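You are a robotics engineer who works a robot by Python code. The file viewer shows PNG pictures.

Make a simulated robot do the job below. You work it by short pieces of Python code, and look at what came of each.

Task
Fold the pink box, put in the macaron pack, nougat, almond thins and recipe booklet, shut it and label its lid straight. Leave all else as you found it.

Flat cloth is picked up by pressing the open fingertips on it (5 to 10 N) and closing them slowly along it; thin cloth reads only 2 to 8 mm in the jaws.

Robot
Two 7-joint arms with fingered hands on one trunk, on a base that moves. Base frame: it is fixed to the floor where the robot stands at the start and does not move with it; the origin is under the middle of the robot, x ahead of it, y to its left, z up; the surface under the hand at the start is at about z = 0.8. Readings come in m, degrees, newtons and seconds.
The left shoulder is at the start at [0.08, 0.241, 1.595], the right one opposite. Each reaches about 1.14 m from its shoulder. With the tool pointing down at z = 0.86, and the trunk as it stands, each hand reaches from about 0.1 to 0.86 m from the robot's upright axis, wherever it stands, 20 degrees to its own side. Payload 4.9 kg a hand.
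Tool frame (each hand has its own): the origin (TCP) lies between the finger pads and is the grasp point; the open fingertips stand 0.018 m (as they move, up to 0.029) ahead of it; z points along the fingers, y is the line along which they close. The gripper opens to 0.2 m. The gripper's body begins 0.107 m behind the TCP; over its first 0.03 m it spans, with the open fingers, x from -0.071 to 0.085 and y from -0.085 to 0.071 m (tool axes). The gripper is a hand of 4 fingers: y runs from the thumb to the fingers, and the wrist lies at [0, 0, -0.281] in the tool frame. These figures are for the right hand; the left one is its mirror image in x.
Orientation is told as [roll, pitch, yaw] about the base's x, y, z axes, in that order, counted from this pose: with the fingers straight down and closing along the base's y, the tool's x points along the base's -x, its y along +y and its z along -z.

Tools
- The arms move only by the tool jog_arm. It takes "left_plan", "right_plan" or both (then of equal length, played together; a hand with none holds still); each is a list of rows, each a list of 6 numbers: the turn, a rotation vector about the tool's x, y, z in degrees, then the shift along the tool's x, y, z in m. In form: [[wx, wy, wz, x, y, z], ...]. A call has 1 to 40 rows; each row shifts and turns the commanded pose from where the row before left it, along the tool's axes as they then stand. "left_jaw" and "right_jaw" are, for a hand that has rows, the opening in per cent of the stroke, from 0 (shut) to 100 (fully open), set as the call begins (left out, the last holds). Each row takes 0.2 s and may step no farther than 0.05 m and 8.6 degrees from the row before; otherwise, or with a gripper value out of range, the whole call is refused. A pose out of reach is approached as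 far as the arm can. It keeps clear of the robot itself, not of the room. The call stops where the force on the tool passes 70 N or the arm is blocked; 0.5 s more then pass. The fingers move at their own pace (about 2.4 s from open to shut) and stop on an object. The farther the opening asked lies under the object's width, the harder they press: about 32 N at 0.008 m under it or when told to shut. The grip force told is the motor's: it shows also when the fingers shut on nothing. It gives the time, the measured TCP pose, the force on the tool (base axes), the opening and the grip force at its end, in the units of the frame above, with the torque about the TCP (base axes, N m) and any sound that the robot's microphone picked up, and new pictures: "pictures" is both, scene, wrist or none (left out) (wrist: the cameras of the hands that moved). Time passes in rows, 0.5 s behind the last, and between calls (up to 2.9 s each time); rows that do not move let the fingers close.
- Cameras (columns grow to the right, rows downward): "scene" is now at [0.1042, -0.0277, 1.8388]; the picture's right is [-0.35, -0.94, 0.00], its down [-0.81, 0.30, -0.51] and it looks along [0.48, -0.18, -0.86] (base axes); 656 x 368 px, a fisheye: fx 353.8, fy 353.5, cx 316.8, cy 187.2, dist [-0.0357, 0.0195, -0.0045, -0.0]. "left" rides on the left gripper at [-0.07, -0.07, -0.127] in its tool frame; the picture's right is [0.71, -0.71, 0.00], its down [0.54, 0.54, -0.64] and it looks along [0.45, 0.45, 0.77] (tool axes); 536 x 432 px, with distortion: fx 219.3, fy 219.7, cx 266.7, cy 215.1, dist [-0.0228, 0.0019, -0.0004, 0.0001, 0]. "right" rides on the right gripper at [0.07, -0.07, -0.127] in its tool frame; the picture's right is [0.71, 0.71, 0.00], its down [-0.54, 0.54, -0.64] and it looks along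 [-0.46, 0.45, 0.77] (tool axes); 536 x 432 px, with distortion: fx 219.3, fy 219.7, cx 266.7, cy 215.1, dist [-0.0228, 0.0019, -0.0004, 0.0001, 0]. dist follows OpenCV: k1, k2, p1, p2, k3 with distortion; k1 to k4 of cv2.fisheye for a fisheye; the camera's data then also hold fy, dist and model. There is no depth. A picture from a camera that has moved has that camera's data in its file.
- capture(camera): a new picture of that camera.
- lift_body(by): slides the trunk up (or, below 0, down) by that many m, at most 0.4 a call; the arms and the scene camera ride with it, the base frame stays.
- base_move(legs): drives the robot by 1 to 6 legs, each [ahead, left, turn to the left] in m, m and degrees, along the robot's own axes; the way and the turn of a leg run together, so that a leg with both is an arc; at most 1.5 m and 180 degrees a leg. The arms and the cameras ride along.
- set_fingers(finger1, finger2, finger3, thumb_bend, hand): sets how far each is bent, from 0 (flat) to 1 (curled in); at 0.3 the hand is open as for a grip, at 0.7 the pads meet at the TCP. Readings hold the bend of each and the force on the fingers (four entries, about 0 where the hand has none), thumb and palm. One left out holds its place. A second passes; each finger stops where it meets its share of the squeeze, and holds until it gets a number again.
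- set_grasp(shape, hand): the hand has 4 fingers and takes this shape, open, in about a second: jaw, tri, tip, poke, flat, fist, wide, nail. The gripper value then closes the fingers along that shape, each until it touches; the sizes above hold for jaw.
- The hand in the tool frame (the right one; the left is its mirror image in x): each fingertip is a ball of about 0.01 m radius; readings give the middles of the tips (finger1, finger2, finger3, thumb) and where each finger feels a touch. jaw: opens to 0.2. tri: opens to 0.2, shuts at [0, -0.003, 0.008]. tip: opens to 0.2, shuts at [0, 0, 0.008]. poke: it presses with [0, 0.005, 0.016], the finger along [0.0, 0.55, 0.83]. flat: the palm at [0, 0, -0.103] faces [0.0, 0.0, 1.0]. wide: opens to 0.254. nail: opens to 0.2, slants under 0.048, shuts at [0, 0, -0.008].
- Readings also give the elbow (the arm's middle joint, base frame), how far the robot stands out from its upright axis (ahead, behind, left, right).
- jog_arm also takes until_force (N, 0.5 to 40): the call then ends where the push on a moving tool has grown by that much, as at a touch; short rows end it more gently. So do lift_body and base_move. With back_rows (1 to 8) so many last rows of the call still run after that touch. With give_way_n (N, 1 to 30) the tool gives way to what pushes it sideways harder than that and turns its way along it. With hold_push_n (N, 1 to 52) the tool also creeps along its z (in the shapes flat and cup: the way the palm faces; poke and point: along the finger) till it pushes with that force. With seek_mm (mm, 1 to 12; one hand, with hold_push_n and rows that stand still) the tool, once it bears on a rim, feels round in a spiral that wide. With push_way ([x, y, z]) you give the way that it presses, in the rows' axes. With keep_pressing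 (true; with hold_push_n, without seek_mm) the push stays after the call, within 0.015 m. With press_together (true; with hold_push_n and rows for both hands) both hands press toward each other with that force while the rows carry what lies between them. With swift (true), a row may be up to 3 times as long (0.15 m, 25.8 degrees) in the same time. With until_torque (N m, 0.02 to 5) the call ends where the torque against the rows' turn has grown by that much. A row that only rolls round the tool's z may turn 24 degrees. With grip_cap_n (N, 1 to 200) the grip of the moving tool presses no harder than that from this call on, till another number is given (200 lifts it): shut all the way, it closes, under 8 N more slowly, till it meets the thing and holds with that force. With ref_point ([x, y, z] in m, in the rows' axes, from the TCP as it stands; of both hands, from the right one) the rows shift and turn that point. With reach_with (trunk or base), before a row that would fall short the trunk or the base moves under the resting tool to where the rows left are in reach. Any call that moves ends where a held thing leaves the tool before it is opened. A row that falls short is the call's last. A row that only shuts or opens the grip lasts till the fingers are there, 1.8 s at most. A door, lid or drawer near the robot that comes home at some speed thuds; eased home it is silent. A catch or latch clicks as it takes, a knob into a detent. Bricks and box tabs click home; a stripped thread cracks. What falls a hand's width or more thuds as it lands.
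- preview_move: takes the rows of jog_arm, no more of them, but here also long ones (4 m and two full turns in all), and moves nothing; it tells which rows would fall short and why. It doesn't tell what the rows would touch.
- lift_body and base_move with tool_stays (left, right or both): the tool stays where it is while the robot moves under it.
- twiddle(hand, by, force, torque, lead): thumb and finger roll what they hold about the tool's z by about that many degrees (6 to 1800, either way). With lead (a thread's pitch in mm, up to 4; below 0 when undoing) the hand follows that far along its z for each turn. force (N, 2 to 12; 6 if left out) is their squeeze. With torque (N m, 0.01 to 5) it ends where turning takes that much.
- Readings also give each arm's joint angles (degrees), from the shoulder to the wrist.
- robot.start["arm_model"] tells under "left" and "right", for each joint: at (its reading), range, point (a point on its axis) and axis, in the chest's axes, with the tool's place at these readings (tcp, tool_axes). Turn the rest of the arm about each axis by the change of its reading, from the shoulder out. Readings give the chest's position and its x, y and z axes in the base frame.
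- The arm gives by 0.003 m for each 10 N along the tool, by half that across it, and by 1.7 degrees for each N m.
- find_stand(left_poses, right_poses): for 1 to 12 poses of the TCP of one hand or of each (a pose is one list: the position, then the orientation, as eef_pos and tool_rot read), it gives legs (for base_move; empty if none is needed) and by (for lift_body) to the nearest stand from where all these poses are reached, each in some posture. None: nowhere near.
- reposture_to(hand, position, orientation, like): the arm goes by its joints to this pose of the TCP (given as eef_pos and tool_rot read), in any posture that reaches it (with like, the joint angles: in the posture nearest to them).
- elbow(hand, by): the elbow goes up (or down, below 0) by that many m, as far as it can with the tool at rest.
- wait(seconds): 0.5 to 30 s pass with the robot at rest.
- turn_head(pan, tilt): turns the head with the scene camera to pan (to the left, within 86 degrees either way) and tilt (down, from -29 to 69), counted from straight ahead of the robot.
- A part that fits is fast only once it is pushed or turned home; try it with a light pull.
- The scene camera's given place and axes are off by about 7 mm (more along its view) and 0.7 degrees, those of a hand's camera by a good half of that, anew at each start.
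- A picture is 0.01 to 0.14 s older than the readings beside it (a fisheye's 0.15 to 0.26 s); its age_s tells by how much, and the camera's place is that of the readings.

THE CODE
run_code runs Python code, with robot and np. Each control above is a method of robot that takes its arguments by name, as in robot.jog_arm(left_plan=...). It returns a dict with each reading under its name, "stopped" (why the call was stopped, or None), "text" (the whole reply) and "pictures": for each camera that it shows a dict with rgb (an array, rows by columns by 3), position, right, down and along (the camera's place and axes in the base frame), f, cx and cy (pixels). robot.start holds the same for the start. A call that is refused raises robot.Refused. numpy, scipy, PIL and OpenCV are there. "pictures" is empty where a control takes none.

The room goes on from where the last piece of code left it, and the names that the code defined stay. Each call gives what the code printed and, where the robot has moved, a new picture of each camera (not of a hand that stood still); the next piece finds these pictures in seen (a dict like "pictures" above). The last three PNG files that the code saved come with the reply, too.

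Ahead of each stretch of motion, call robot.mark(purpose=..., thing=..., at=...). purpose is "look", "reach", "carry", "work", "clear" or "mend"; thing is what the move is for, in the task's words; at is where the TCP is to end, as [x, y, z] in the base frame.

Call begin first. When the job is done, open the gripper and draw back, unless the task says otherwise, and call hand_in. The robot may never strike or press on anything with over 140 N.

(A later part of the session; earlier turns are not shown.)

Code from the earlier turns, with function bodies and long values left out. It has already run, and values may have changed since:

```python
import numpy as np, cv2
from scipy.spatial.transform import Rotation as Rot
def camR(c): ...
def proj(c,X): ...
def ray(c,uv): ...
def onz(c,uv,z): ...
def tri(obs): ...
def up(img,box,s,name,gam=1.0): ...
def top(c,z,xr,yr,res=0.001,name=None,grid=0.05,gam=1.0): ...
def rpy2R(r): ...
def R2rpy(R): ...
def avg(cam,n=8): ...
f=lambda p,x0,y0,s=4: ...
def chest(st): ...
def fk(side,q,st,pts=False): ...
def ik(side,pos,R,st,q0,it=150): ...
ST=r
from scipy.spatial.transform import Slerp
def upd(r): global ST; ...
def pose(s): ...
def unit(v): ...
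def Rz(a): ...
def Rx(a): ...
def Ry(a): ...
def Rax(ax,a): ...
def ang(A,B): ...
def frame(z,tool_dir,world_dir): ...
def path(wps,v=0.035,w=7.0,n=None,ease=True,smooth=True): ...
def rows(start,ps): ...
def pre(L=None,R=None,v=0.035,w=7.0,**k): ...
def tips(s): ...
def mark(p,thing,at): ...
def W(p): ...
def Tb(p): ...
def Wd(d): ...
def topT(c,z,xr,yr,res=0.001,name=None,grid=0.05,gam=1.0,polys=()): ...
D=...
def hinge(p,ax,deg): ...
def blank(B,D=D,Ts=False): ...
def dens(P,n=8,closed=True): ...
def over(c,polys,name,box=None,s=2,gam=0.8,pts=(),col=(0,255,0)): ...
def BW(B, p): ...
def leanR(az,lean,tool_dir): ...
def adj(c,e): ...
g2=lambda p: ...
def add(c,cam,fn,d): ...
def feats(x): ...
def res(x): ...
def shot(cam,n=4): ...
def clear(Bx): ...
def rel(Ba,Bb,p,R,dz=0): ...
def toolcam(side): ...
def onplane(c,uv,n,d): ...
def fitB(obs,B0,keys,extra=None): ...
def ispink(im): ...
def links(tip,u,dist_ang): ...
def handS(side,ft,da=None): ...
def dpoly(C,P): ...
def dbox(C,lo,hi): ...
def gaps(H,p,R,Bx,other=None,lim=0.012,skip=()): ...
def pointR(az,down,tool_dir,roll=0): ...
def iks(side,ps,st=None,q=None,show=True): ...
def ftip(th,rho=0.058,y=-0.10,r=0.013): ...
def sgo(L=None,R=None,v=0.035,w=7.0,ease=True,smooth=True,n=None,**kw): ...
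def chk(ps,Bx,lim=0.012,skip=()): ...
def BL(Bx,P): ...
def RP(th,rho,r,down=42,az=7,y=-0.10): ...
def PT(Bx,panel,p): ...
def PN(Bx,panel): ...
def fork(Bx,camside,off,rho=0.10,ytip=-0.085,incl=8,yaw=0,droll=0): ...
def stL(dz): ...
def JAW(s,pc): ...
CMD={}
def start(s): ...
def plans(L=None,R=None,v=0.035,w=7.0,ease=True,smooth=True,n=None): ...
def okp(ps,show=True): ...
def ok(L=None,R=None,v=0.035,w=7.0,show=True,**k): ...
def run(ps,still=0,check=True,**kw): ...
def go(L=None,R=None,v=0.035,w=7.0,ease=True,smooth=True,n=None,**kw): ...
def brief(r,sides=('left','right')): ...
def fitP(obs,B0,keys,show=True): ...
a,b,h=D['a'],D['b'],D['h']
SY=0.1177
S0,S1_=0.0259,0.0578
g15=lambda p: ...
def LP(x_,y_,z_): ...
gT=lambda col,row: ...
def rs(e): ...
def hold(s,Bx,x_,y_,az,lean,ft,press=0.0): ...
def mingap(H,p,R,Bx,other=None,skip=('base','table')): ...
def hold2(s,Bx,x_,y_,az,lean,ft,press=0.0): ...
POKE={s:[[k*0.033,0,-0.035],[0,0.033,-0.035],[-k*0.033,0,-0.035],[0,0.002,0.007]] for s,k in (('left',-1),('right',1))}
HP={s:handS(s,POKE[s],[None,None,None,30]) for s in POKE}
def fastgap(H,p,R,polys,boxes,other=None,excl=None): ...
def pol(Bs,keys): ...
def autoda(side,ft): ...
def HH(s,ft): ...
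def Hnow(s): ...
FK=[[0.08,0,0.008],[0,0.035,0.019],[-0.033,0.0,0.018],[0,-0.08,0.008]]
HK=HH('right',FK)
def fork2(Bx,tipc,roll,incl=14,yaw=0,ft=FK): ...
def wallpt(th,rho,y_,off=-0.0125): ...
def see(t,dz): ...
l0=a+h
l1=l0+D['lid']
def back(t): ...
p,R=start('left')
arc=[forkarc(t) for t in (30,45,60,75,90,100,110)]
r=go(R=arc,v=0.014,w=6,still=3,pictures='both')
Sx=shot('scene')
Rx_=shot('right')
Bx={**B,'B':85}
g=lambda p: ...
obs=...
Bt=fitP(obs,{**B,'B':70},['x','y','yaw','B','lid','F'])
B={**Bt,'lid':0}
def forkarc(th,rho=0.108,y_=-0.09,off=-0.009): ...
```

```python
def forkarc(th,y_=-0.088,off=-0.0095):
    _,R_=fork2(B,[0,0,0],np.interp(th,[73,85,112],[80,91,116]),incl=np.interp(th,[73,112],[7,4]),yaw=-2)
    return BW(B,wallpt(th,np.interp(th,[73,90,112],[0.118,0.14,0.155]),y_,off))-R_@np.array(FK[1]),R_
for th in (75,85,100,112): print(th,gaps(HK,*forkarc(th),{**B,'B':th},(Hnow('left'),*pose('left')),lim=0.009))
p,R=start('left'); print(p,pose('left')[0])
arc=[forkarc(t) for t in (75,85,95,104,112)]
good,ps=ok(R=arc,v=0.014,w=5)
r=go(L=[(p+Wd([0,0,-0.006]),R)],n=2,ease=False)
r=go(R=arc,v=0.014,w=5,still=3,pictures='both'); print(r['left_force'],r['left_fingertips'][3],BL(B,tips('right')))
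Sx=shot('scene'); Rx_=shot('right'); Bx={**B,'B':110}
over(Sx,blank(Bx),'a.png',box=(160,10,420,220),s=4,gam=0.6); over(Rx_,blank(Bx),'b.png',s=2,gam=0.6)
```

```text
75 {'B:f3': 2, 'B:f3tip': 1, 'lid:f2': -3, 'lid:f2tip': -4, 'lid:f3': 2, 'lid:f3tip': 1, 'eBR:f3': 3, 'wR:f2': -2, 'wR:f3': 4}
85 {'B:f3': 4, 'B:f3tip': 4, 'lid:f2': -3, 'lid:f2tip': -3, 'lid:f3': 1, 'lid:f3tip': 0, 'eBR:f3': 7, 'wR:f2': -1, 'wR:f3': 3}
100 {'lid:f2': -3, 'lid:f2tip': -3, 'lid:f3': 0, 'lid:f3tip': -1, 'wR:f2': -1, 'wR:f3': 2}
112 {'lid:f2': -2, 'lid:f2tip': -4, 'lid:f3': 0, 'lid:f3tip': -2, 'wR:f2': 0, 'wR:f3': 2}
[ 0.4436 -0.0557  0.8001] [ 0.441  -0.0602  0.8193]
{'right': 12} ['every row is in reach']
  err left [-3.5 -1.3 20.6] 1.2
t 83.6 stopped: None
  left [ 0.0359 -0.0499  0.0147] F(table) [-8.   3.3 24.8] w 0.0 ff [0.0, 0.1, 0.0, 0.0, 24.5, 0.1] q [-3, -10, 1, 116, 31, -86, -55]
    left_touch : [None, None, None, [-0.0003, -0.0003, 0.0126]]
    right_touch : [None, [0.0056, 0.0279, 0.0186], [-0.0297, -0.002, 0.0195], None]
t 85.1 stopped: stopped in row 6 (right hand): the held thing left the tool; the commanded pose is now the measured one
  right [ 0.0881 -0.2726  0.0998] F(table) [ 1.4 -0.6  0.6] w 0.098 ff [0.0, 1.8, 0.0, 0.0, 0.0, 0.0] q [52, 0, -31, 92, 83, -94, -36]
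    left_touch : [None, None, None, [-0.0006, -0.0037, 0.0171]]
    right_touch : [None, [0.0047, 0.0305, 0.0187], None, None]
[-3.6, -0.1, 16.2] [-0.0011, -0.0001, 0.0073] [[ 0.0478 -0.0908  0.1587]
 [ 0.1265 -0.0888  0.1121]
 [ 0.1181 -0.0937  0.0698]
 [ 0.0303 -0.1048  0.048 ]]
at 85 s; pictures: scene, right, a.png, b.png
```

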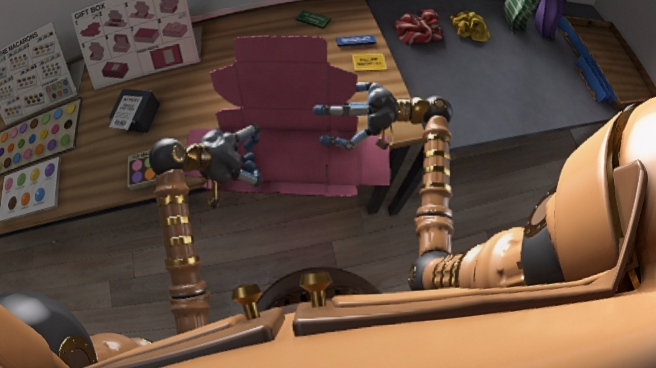

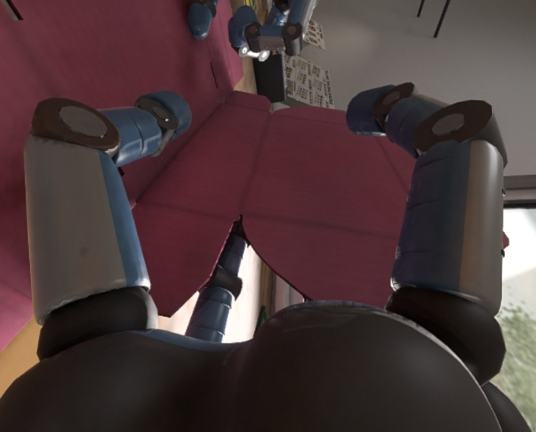

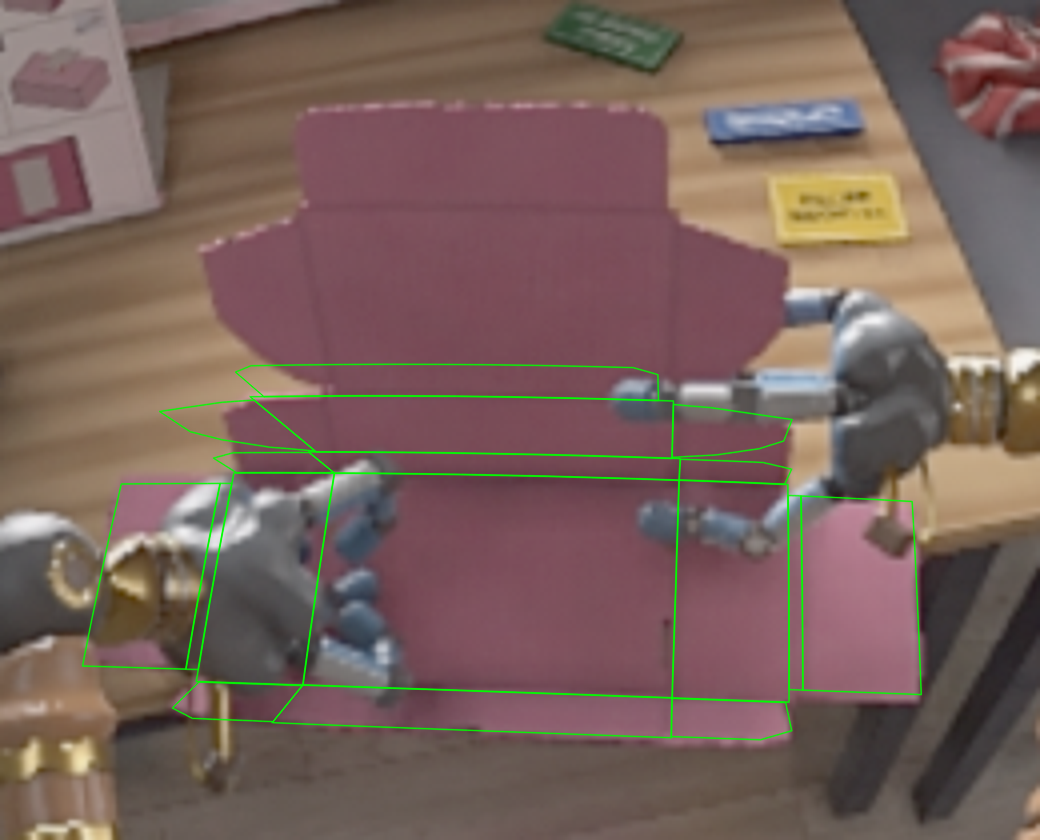

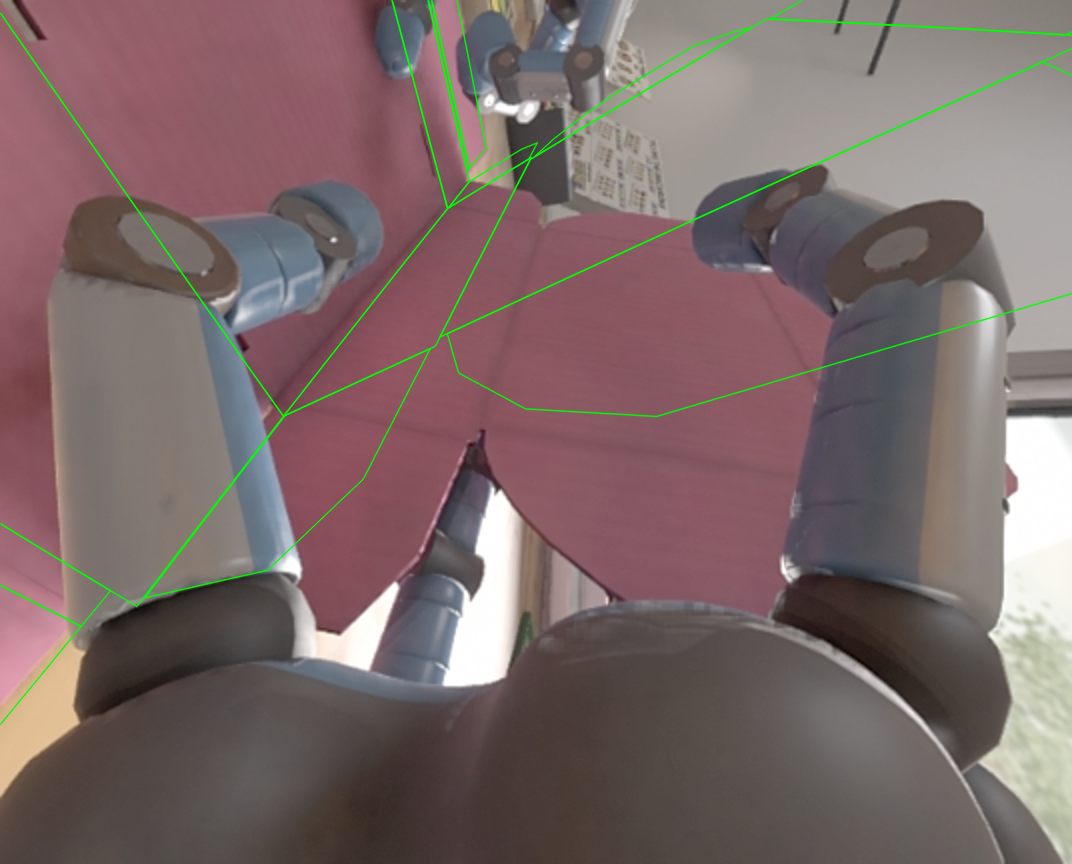

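```python
def run(ps,still=0,check=True,**kw):
    if check and not okp(ps,False): raise RuntimeError('preview failed')
    a={s+'_plan':rows(start(s),x)+[[0.]*6]*still for s,x in ps.items()}
    r=upd(robot.jog_arm(**a,**kw))
    if r['stopped'] is not None and 'held thing' in r['stopped']: CMD.clear()
    for s,x in ps.items():
        p,R=pose(s); F=np.linalg.norm(r[s+'_force'])
        if r['stopped'] is None and 'hold_push_n' not in kw and F>2.0: CMD[s]=x[-1]
        else: CMD.pop(s,None)
        if r['stopped'] is None: print('  err',s,((Tb(p)-Tb(x[-1][0]))*1000).round(1),round(ang(R,x[-1][1]),1))
    brief(r,tuple(ps)); return r
CMD.clear(); B={**B,'yaw':-15.6,'x':0.0245}
def forkarc(th,y_=-0.088,off=-0.0095):
    _,R_=fork2(B,[0,0,0],np.interp(th,[73,85,112],[84,95,120]),incl=np.interp(th,[73,112],[7,4]),yaw=-2)
    return BW(B,wallpt(th,np.interp(th,[73,90,112],[0.122,0.143,0.16]),y_,off))-R_@np.array(FK[1]),R_
for th in (85,100,112): print(th,gaps(HK,*forkarc(th),{**B,'B':th},(Hnow('left'),*pose('left')),lim=0.009))
p,R=start('left')
arc=[forkarc(t) for t in (85,95,104,113)]
r=go(L=[(p+Wd([0.001,0,-0.0055]),R)],n=2,ease=False)
r=go(R=arc,v=0.014,w=5,still=3,pictures='both'); print(r['left_force'],r['left_fingertips'][3],BL(B,tips('right')))
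Sx=shot('scene'); Rx_=shot('right'); Bx={**B,'B':110}
over(Sx,blank(Bx),'a.png',box=(160,10,420,220),s=4,gam=0.6); over(Rx_,blank(Bx),'b.png',s=2,gam=0.6)
```

```text
85 {'B:f3tip': 9, 'lid:f2': -3, 'lid:f2tip': -3, 'lid:f3': 4, 'lid:f3tip': 3, 'wR:f2': -2, 'wR:f3': 6}
100 {'lid:f2': -3, 'lid:f2tip': -3, 'lid:f3': 4, 'lid:f3tip': 2, 'wR:f2': -1, 'wR:f3': 6}
112 {'lid:f2': -3, 'lid:f2tip': -4, 'lid:f3': 3, 'lid:f3tip': 2, 'wR:f2': -1, 'wR:f3': 5}
  err left [-2.7  2.1  0.9] 0.0
t 86.0 stopped: None
  left [ 0.0361 -0.0504  0.0143] F(table) [-6.2  1.6 15.6] w 0.0 ff [0.0, 0.0, 0.0, 0.0, 16.5, 0.0] q [-3, -10, 1, 116, 31, -86, -56]
    left_touch : [None, None, None, [-0.0011, 0.0011, 0.0151]]
    right_touch : [None, [0.0044, 0.0307, 0.0192], None, None]
  err right [-1.1 -1.1 -1.2] 0.3
t 89.9 stopped: None
  right [ 0.0109 -0.2532  0.1214] F(table) [ 1.  -0.4  0. ] w 0.098 ff [0.1, 0.9, 0.0, 0.0, 0.1, 0.1] q [53, -11, -25, 102, 82, -102, -74]
    left_touch : [None, None, None, [0.0009, -0.0034, 0.0127]]
    right_touch : [None, [0.004, 0.0293, 0.0203], None, None]
[-5.1, 2.5, 19.6] [0.0001, 0.0029, 0.0056] [[-0.0599 -0.0977  0.1382]
 [ 0.0289 -0.0893  0.1493]
 [ 0.0501 -0.0918  0.1117]
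 [-0.0043 -0.1073  0.0403]]
at 90 s; pictures: scene, right, left, a.png, b.png
```

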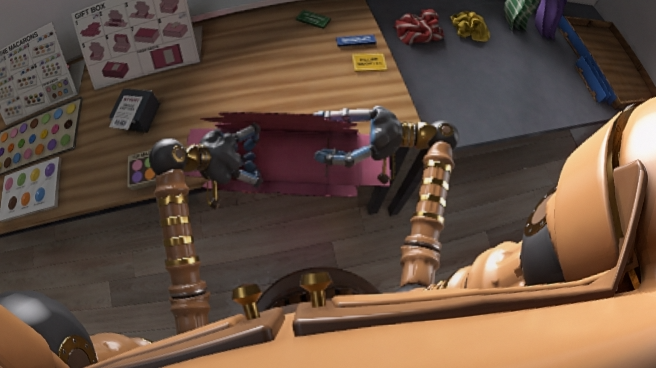

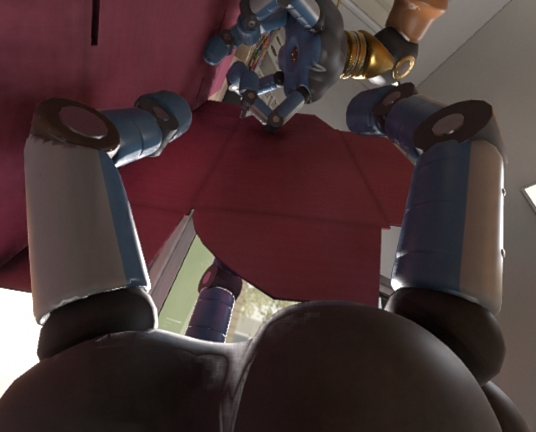

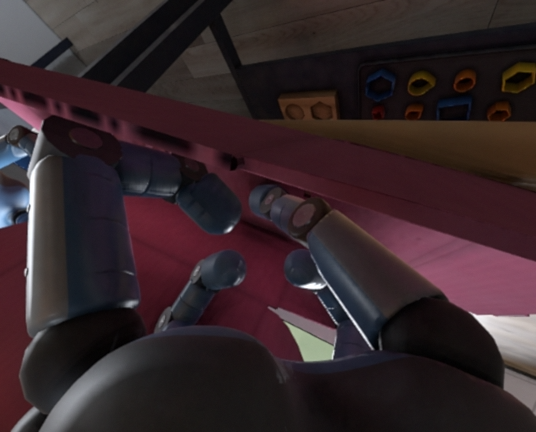

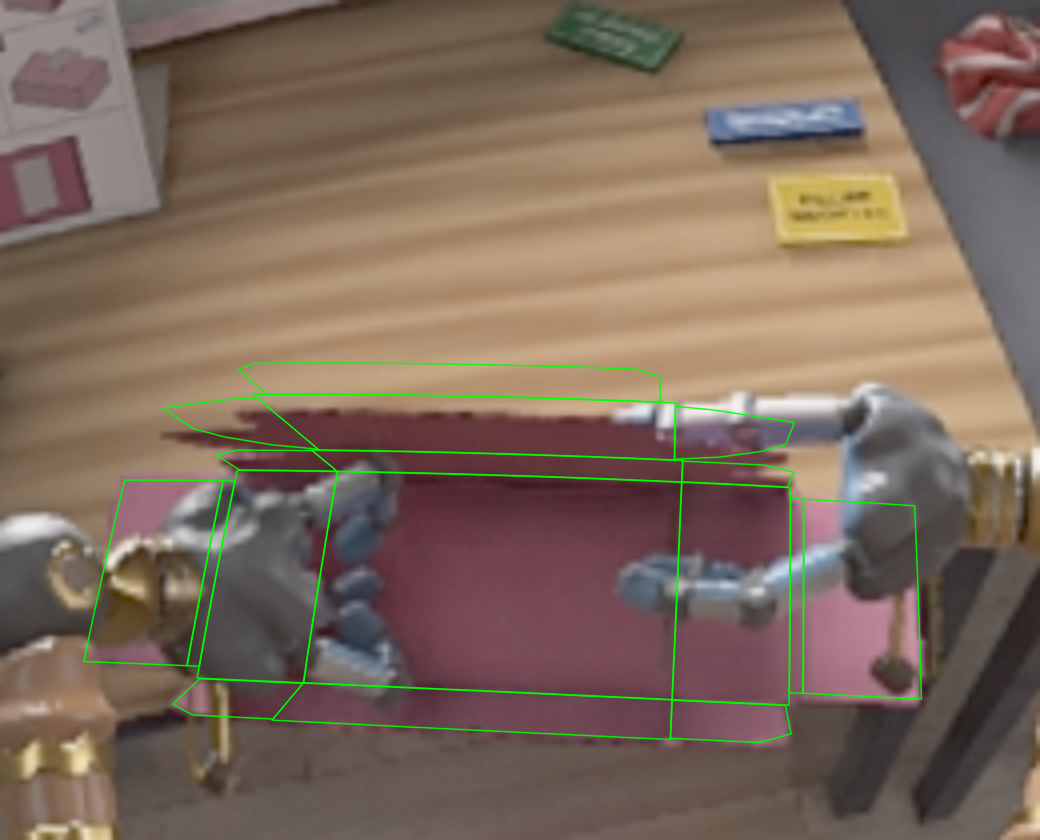

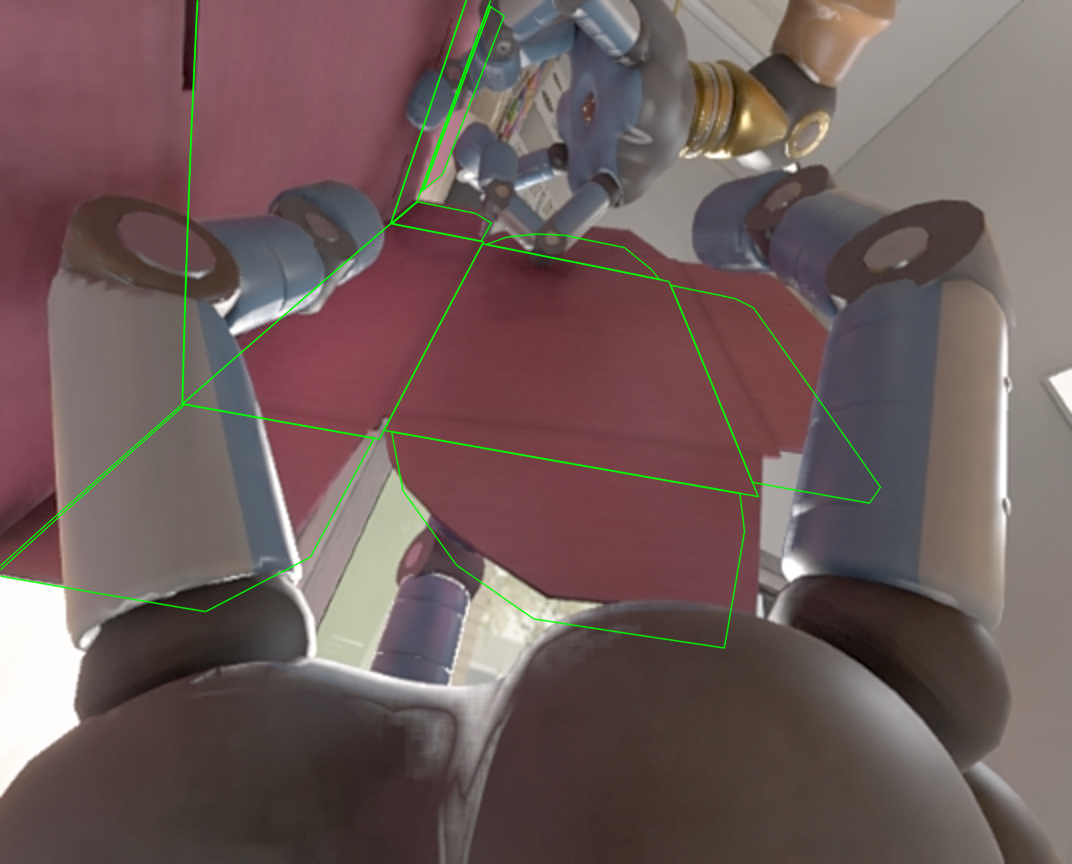

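```python
def forkback(th,y_=-0.088,rho=0.125):
    _,R_=fork2(B,[0,0,0],th+6,incl=7,yaw=-2)
    return BW(B,wallpt(th,rho,y_,-0.0095))-R_@np.array(FK[1]),R_
for th in (45,55): print(gaps(HK,*forkback(th),{**B,'B':th+10},lim=0.01))
mark('clear','pink box back wall',forkback(46)[0])
r=go(R=[forkback(95,rho=0.15),forkback(75,rho=0.135),forkback(58),forkback(46)],v=0.025,w=7,pictures='both')
Sx=shot('scene'); Rx_=shot('right'); Bx={**B,'B':55}
over(Sx,blank(Bx),'a.png',box=(160,10,420,220),s=4,gam=0.6); over(Rx_,blank(Bx),'b.png',s=2,gam=0.6)
```

```text
{}
{}
  err right [-0.4  0.6 -0.6] 0.2
t 92.8 stopped: None
  right [ 0.1297 -0.2816  0.0846] F(table) [ 0.1 -0.7 -0.6] w 0.098 ff [0.1, 0.0, 0.1, 0.0, 0.0, 0.0] q [46, 6, -30, 82, 86, -89, -9]
    left_touch : [None, None, None, [-0.0003, -0.0036, 0.0139]]
at 93 s; pictures: scene, right, a.png, b.png
```

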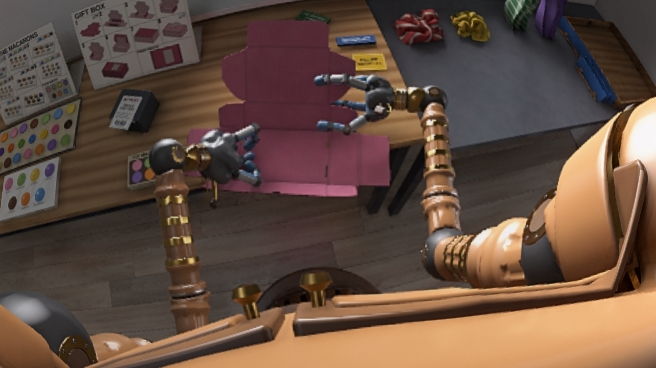

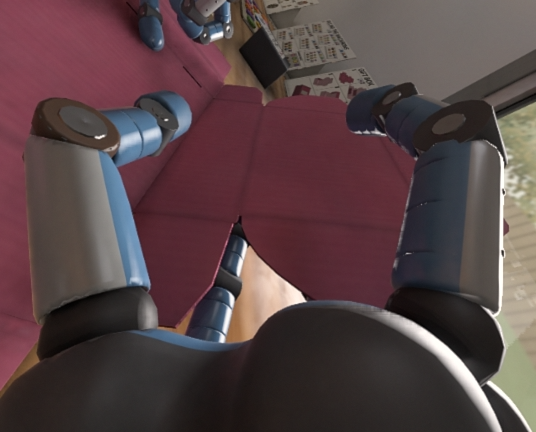

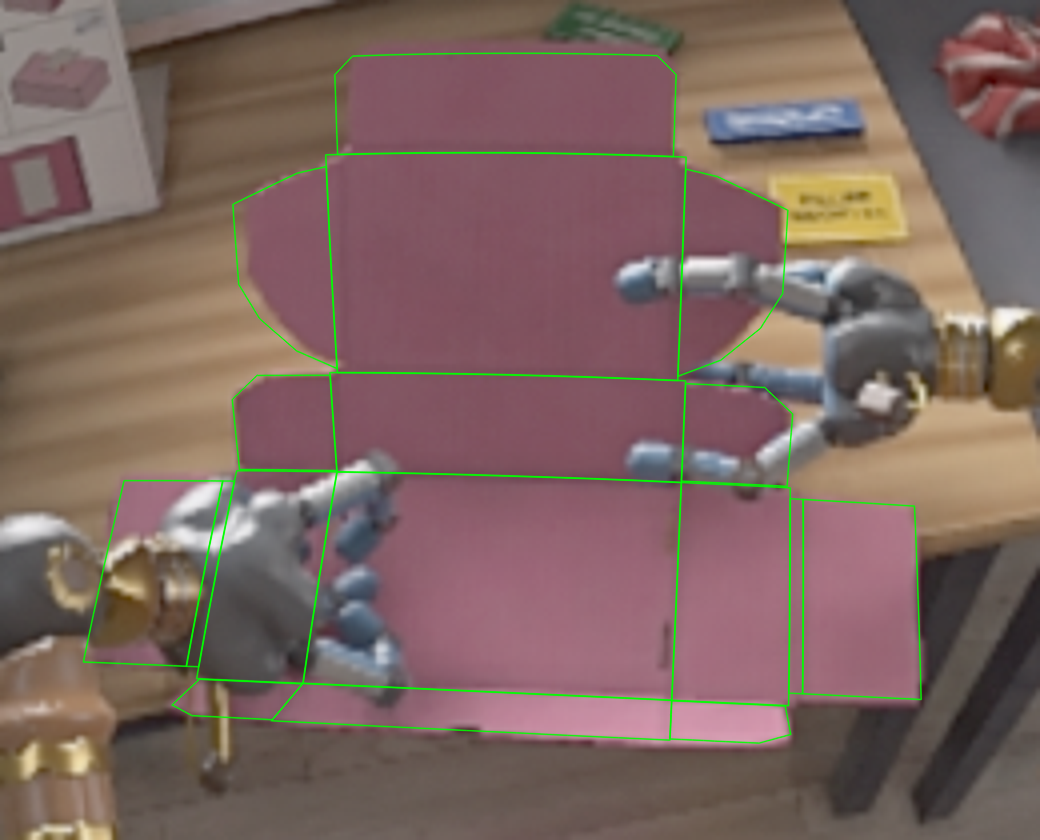

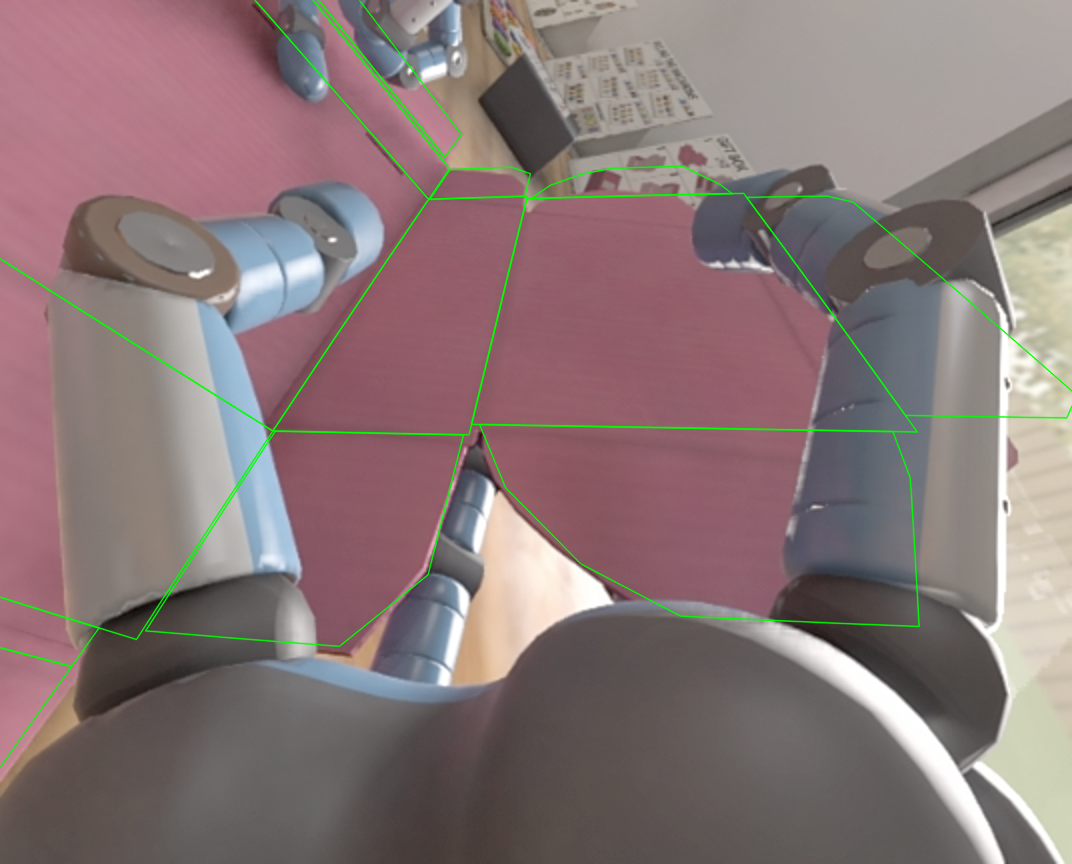

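```python
obs=[(Sx,'iR',(-D['ia'],-0.2844),g((921,702))),(Sx,'iL',(D['ia'],0.2844),g((117,480))),(Sx,'lid',(l1,0.112),g((345,150))),(Sx,'lid',(l1,-0.112),g((680,152))),(Sx,'B',(l0,0.118),g((338,371))),(Sx,'base',(-S1_,-SY),g((664,667))),(Sx,'base',(-S0,-SY),g((666,623))),
(Rx_,'B',(l0,-0.118),g2((478,432))),(Rx_,'B',(l0,0.118),g2((528,207))),(Rx_,'base',(S0,SY),g2((367,133))),(Rx_,'base',(S1_,SY),g2((403,174))),(Sx,'F',((-a-h,-1),(-a-h,1)),g((700,743))),(Sx,'F',((-a-h,-1),(-a-h,1)),g((400,727)))]
B=fitP(obs,{**B,'B':52},['x','y','yaw','B','lid','F'])
thL=np.array(POKE['left'][3]); thR=np.array(POKE['right'][3])
piv=Tb(BW(B,[0.04,0.07,0])); B2={**B,'x':piv[0]-0.04,'y':piv[1]-0.07,'yaw':0.0}; print(piv,B2)
def ftipB(Bx,th,rho,y_,r_):
    t=np.radians(th); return BW(Bx,[-a-rho*np.cos(t)-r_*np.sin(t),y_,rho*np.sin(t)-r_*np.cos(t)])
def RPB(Bx,th,rho=0.061,y_=-0.075,r_=0.009,down=45,az=12):
    R_=pointR(Bx['yaw']+az,down,(0,-1)); return (ftipB(Bx,th,rho,y_,r_)-R_@thR,R_)
PF=pol([{**B2,'F':t} for t in (90,105,120,135,148)],('F','eFL','B','lid','wL','eBL'))
rp=RPB(B2,148,down=50,az=20)
o=[]
for td in [(0,-1),(0.5,-1),(-0.5,-1),(-1,-1),(1,-1)]:
    for az in (110,130,150,180):
        for lean in (0,8,16,24):
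            R_=leanR(az,lean,td); p_=W([piv[0],piv[1],0.0145])-R_@thL
            o.append((fastgap(HP['left'],p_,R_,PF,('pack',),(HP['right'],*rp)),td,az,lean))
print(sorted(o,reverse=True)[:6])
for th,dn in ((50,48),(70,46),(100,45),(125,47),(148,50)): print(th,gaps(HP['right'],*RPB(B2,th,down=dn,az=20),{**B2,'F':th},lim=0.009))
```

```text
res [-0.6 -0.6  0.9 -0.2  0.1 -0.3 -0.5 -0.1 -1.1 -0.4  0.  -0.2  0.1 -0.3
 -2.8  1.1 -0.5 -1.4  1.  -0.2  0.7 -0.5 -0.1  0.1] {'x': 0.0251, 'y': -0.1407, 'yaw': -15.7065, 'B': 50.9774, 'lid': -10.7299, 'F': 49.468}
[ 0.0825 -0.0841  0.004 ] {'x': np.float64(0.04252878255960137), 'y': np.float64(-0.15409449127263836), 'yaw': 0.0, 'z': 0.0025, 'F': 49.46797143739764, 'B': 50.97738010091145, 'lid': -10.729930822617332}
[((18, 'F:th'), (1, -1), 110, 16), ((15, 'lid:f2'), (0.5, -1), 130, 8), ((14, 'lid:f2'), (0, -1), 180, 8), ((12, 'lid:f2'), (1, -1), 150, 8), ((12, 'lid:f2'), (1, -1), 110, 8), ((12, 'lid:f2'), (0.5, -1), 150, 8)]
50 {'F:f3': 5, 'F:f3tip': 6, 'F:th': 0, 'F:thtip': -4, 'eFR:f3': 3, 'eFR:f3tip': 9}
70 {'F:th': 3, 'F:thtip': -4, 'eFR:f3': 6}
100 {'F:th': 4, 'F:thtip': -4}
125 {'F:th': 4, 'F:thtip': -4}
148 {'F:th': 3, 'F:thtip': -4}
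at 93 s; pictures: none, as the robot has not moved
```

```python
RH=leanR(110,16,(1,-1)); h2=(W([piv[0],piv[1],0.0135])-RH@thL,RH)
p,R=start('left'); pr,Rr=start('right')
ex=(pr+Wd(Rz(B['yaw'])@[0.004,-0.125,0.006]),Rr)
w1=RPB(B,50,y_=-0.085,r_=0.035,down=50,az=25); w0=(w1[0]+Wd([0.0,-0.13,0.10]),Rz(25)@w1[1])
Sl=Slerp([0,1],Rot.from_matrix([Rr,w0[1]])); print(ang(Rr,w0[1]))
Rw=[ex,(W([0.02,-0.44,0.15]),Sl(0.45).as_matrix()),w0]
Lw=[(p+[0,0,0.022],R),(h2[0]+[0,0,0.022],RH),(h2[0]+[0,0,0.006],RH)]
good,ps=ok(L=Lw,R=Rw,v=0.04,w=8); chk(ps,B,lim=0.006,skip=('base','table'))
```

```text
80.54443664336371
{'left': 15, 'right': 15} ['right hand would fall short: row 14, 15 (row 14: joint 1, 4 at its end (1 is at the shoulder); short by 0.025 m and 4.0 degrees; the last pose is in reach with the trunk moved by 0.05 m; with reach_with the robot looks for a place from which the rows are in reach)']
0 right {'lid:f2': 0, 'lid:f2tip': 0, 'wR:f2': -1, 'wR:f2tip': 1}
1 right {'wR:f2': 2, 'wR:f2tip': 2}
2 right {'wR:f2tip': 5}
at 93 s; pictures: scene
```

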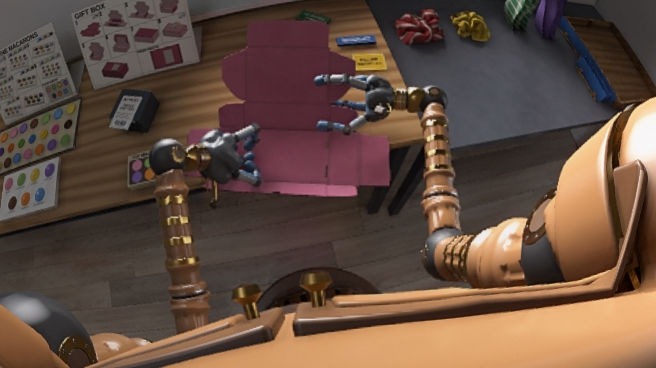

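```python
mark('reach','pink box front wall',w1[0])
r=go(L=Lw,R=[ex,(ex[0]+Wd([-0.04,-0.02,0.0]),Rr)],v=0.035,w=8)
r=upd(robot.lift_body(by=0.14,tool_stays='left')); CMD.clear(); brief(r)
r=upd(robot.set_grasp(shape='poke',hand='right'))
Sx=shot('scene'); over(Sx,blank(B),'a.png',box=(160,10,420,230),s=4,gam=0.6)
w0=(w1[0]+Wd([0.0,-0.09,0.08]),Rz(15)@w1[1])
good,ps=ok(R=[w0,w1],v=0.04,w=8); chk(ps,B,lim=0.008)
```

```text
err left [ 0.1  1.3 -5.2] 0.5
  err right [ 0.8 -1.2  2. ] 0.1
t 95.6 stopped: None
  left [ 0.0802 -0.0802  0.0206] F(table) [-2.3 -0.7  8.7] w 0.0 ff [0.0, 0.0, 0.1, 0.0, 9.2, 0.0] q [-8, 6, -6, 106, 14, -103, -6]
  right [ 0.0605 -0.4243  0.0926] F(table) [-0.3 -0.2 -0.7] w 0.098 ff [0.1, 0.0, 0.0, 0.0, 0.1, 0.1] q [61, 7, -26, 82, 86, -108, -11]
    left_touch : [None, None, None, [0.0066, 0.0007, 0.019]]
t 98.3 stopped: None
  left [ 0.083  -0.0803  0.0221] F(table) [-1.4 -1.  11.9] w 0.0 ff [0.1, 0.0, 0.0, 0.1, 11.8, 0.0] q [-8, 4, -5, 89, 14, -84, -11]
  right [ 0.0606 -0.4247  0.2319] F(table) [-0.2 -0.8  0.3] w 0.098 ff [0.0, 0.1, 0.0, 0.0, 0.0, 0.0] q [62, 7, -27, 83, 86, -107, -11]
    left_touch : [None, None, None, [0.0058, 0.0002, 0.0185]]
{'right': 15} ["right hand would fall short: row 12 (row 12: the arm would meet the robot's body; short by 0.008 m and 1.0 degrees; another posture of the arm reaches the last pose; with reach_with the robot looks for a place from which the rows are in reach)"]
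12 right {'F:th': 8, 'F:thtip': 0, 'eFR:th': 8, 'eFR:thtip': 0}
13 right {'eFR:f3': 5}
14 right {'eFR:f3': 5}
at 99 s; pictures: scene, right, left, a.png
```

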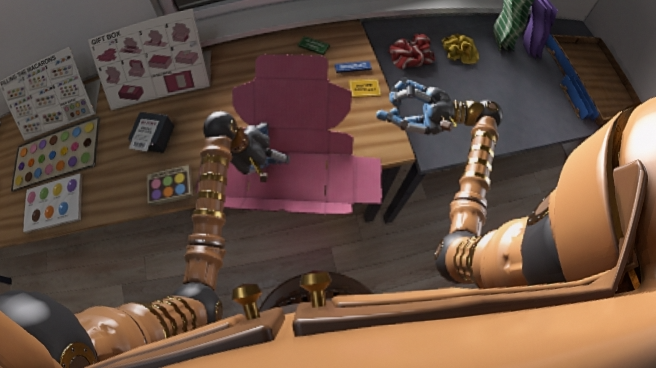

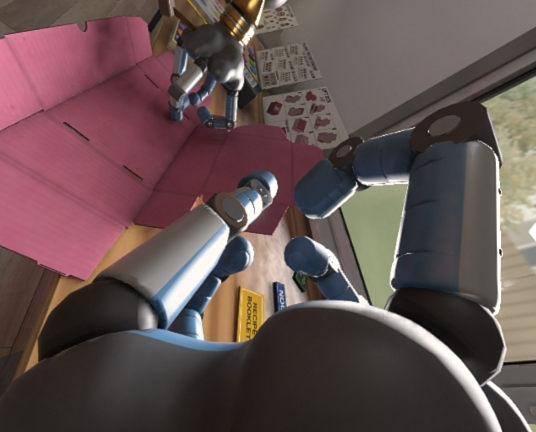

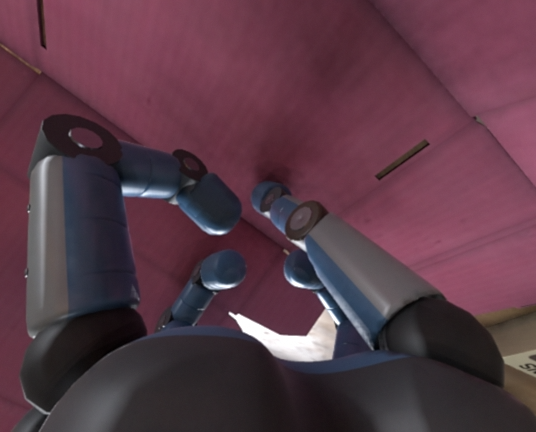

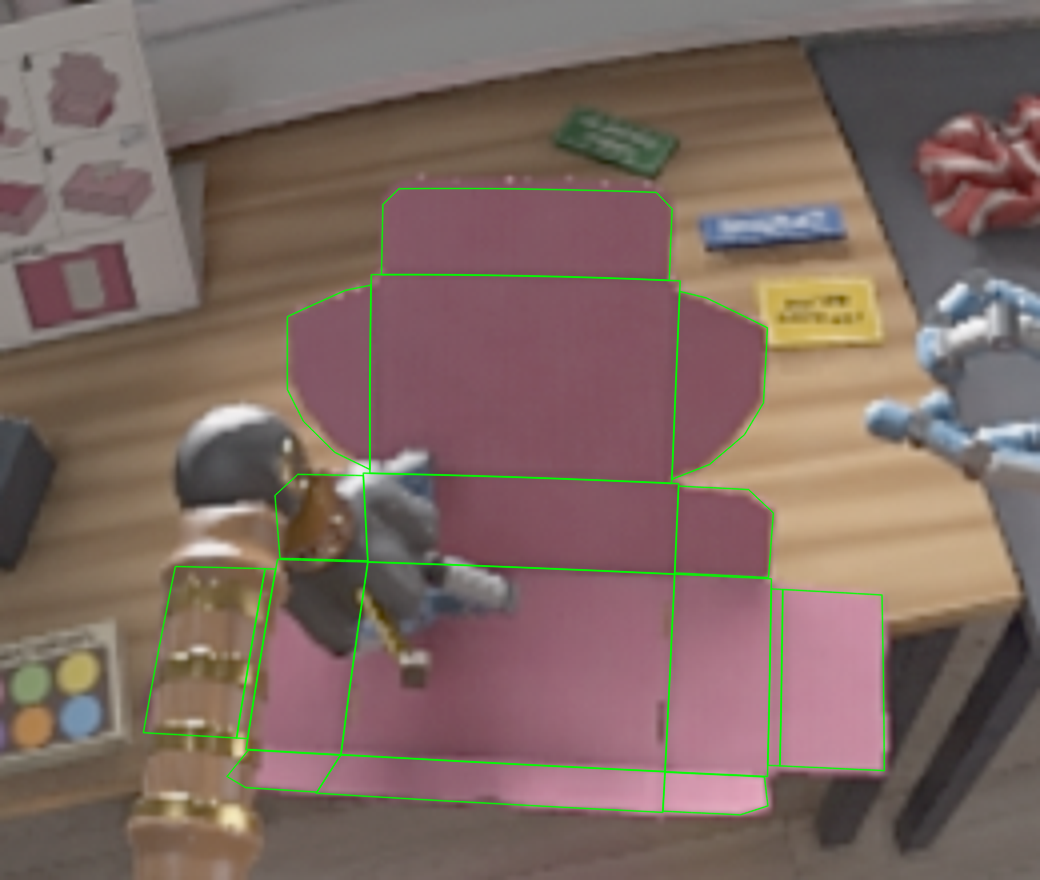

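```python
w1=RPB(B,50,y_=-0.085,r_=0.024,down=52,az=27)
w0=(w1[0]+Wd([-0.035,-0.07,0.03]),Rz(22)@w1[1]); wa=(w1[0]+Wd([0.0,-0.15,0.13]),Slerp([0,1],Rot.from_matrix([pose('right')[1],w0[1]]))(0.8).as_matrix())
p,R=start('left')
good,ps=ok(L=[(p+[0,0,0.0025],R)],R=[wa,w0,w1],v=0.04,w=8); chk({'right':ps['right']},B,lim=0.006)
def rotB(Bx,d,piv):
    c=np.array([Bx['x'],Bx['y'],0])-[piv[0],piv[1],0]; c=Rz(d)@c; return {**Bx,'x':piv[0]+c[0],'y':piv[1]+c[1],'yaw':Bx['yaw']+d}
piv=Tb(tips('left')[3]); print(piv)
rot=[RPB(rotB(B,d,piv),th,y_=-0.085,down=50,az=az_) for d,th,az_ in ((0,53,27),(5,58,25),(10,61,22),(15.5,63,20))]
ok(R=[wa,w0,w1]+rot,v=0.04,w=8)
```

```text
{'left': 16, 'right': 16} ["right hand would fall short: row 14 (row 14: the arm would meet the robot's body; short by 0.031 m and 8.0 degrees; another posture of the arm reaches the last pose; with reach_with the robot looks for a place from which the rows are in reach)"]
14 right {'eFR:f3': -1}
15 right {'F:f3': 6, 'F:f3tip': 6, 'eFR:f3': -4}
[ 0.0847 -0.0842  0.0148]
{'right': 18} ["right hand would fall short: row 13 (row 13: the arm would meet the robot's body; short by 0.008 m and 1.0 degrees; another posture of the arm reaches the last pose; with reach_with the robot looks for a place from which the rows are in reach)"]
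at 99 s; pictures: scene
```

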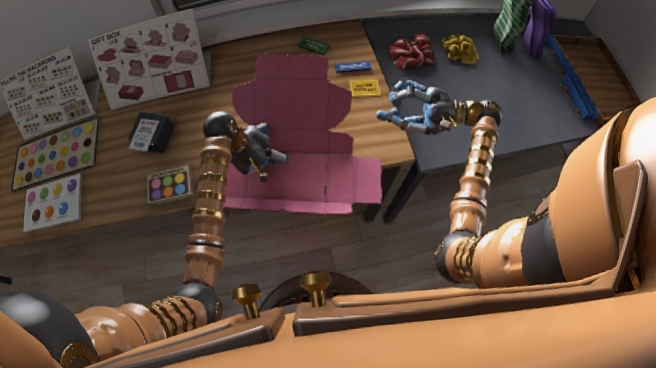

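```python
r=upd(robot.base_move(legs=[[-0.09,0,0]],tool_stays='left')); CMD.clear(); brief(r); print(r['robot x, y, heading'])
w1=RPB(B,50,y_=-0.085,r_=0.022,down=43,az=16)
w0=(w1[0]+Wd([-0.04,-0.04,0.025]),Rz(12)@w1[1]); wa=(w1[0]+Wd([-0.01,-0.12,0.12]),Slerp([0,1],Rot.from_matrix([pose('right')[1],w0[1]]))(0.7).as_matrix())
piv=Tb(tips('left')[3]); print(piv)
rot=[RPB(rotB(B,d,piv),th,y_=-0.085,down=43,az=16) for d,th in ((0,53),(5,58),(10,61),(15.5,63))]
good,ps=ok(R=[wa,w0,w1],v=0.04,w=8); chk({'right':ps['right']},B,lim=0.006); ok(R=[wa,w0,w1]+rot,v=0.04,w=8)[0]
```

```text
t 101.5 stopped: None
  left [ 0.0809 -0.0795  0.0217] F(table) [ 2.  -0.5 11.4] w 0.0 ff [0.0, 0.0, 0.1, 0.0, 10.8, 0.1] q [-8, 16, -5, 74, 15, -81, -13]
  right [-0.0299 -0.4211  0.2331] F(table) [-0.   0.7  0.2] w 0.0 ff [0.0, 0.0, 0.1, 0.1, 0.0, 0.0] q [62, 7, -27, 83, 86, -107, -11]
    left_touch : [None, None, None, [0.0062, -0.0002, 0.019]]
[-0.1917, -0.0106, -11.7]
[ 0.0823 -0.0815  0.0154]
{'right': 14} ['every row is in reach']
{'right': 16} ['every row is in reach']
at 102 s; pictures: scene, right
```

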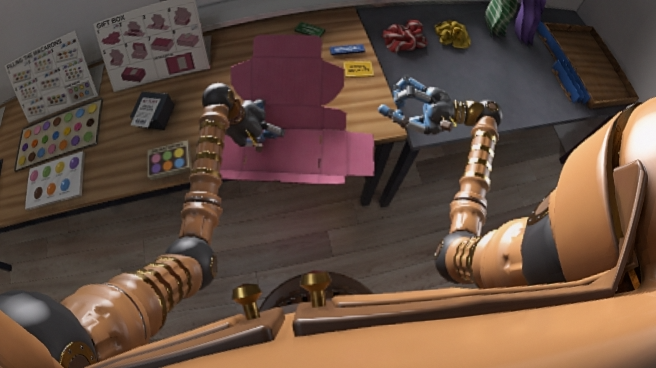

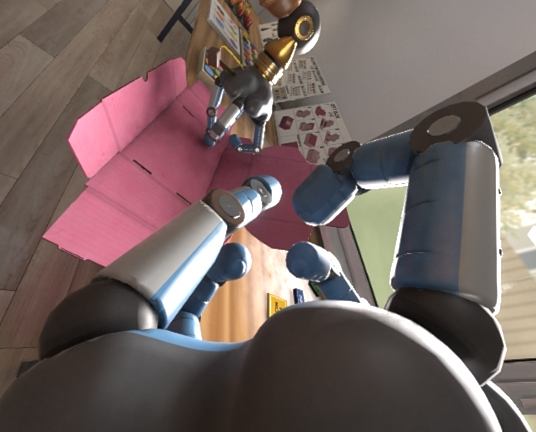

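```python
p,R=start('left')
r=go(L=[(p+[0,0,0.0022],R)],R=[wa,w0,w1],v=0.04,w=8)
mark('work','pink box',rot[-1][0])
r=go(R=rot,v=0.012,w=4,still=2,pictures='both'); print(r['left_mean force'])
Sx=shot('scene'); Lx=shot('left'); Bx={**rotB(B,15.5,piv),'F':62}
over(Sx,blank(Bx),'a.png',box=(160,10,420,230),s=4,gam=0.6); over(Lx,blank(Bx),'b.png',s=1.5,gam=0.6)
```

```text
err left [ 0.6  1.2 -0.5] 0.1
  err right [ 2.9 -0.   0. ] 0.3
t 106.6 stopped: None
  left [ 0.0814 -0.0783  0.0234] F(table) [-0.1 -0.2  0. ] w 0.0 ff [0.0, 0.0, 0.0, 0.0, 0.0, 0.1] q [-8, 16, -5, 74, 15, -82, -13]
  right [-0.1335 -0.1854  0.0399] F(table) [ 0.3  0.2 -0.6] w 0.0 ff [0.1, 0.0, 0.0, 0.0, 0.0, 0.0] q [80, -64, -27, 107, 37, -34, -100]
  err right [-3.5 -1.6 -1.4] 0.5
t 109.1 stopped: None
  right [-0.0838 -0.2418  0.0562] F(table) [-0.1  0.4 -0.6] w 0.0 ff [0.0, 0.0, 0.0, 0.1, 0.3, 0.0] q [78, -51, -33, 110, 26, -53, -88]
    left_touch : [None, None, None, [0.0062, -0.001, 0.0192]]
    right_touch : [None, None, None, [-0.0018, 0.0096, 0.0091]]
[0.07, -0.51, 0.33]
at 109 s; pictures: scene, right, a.png, b.png
```

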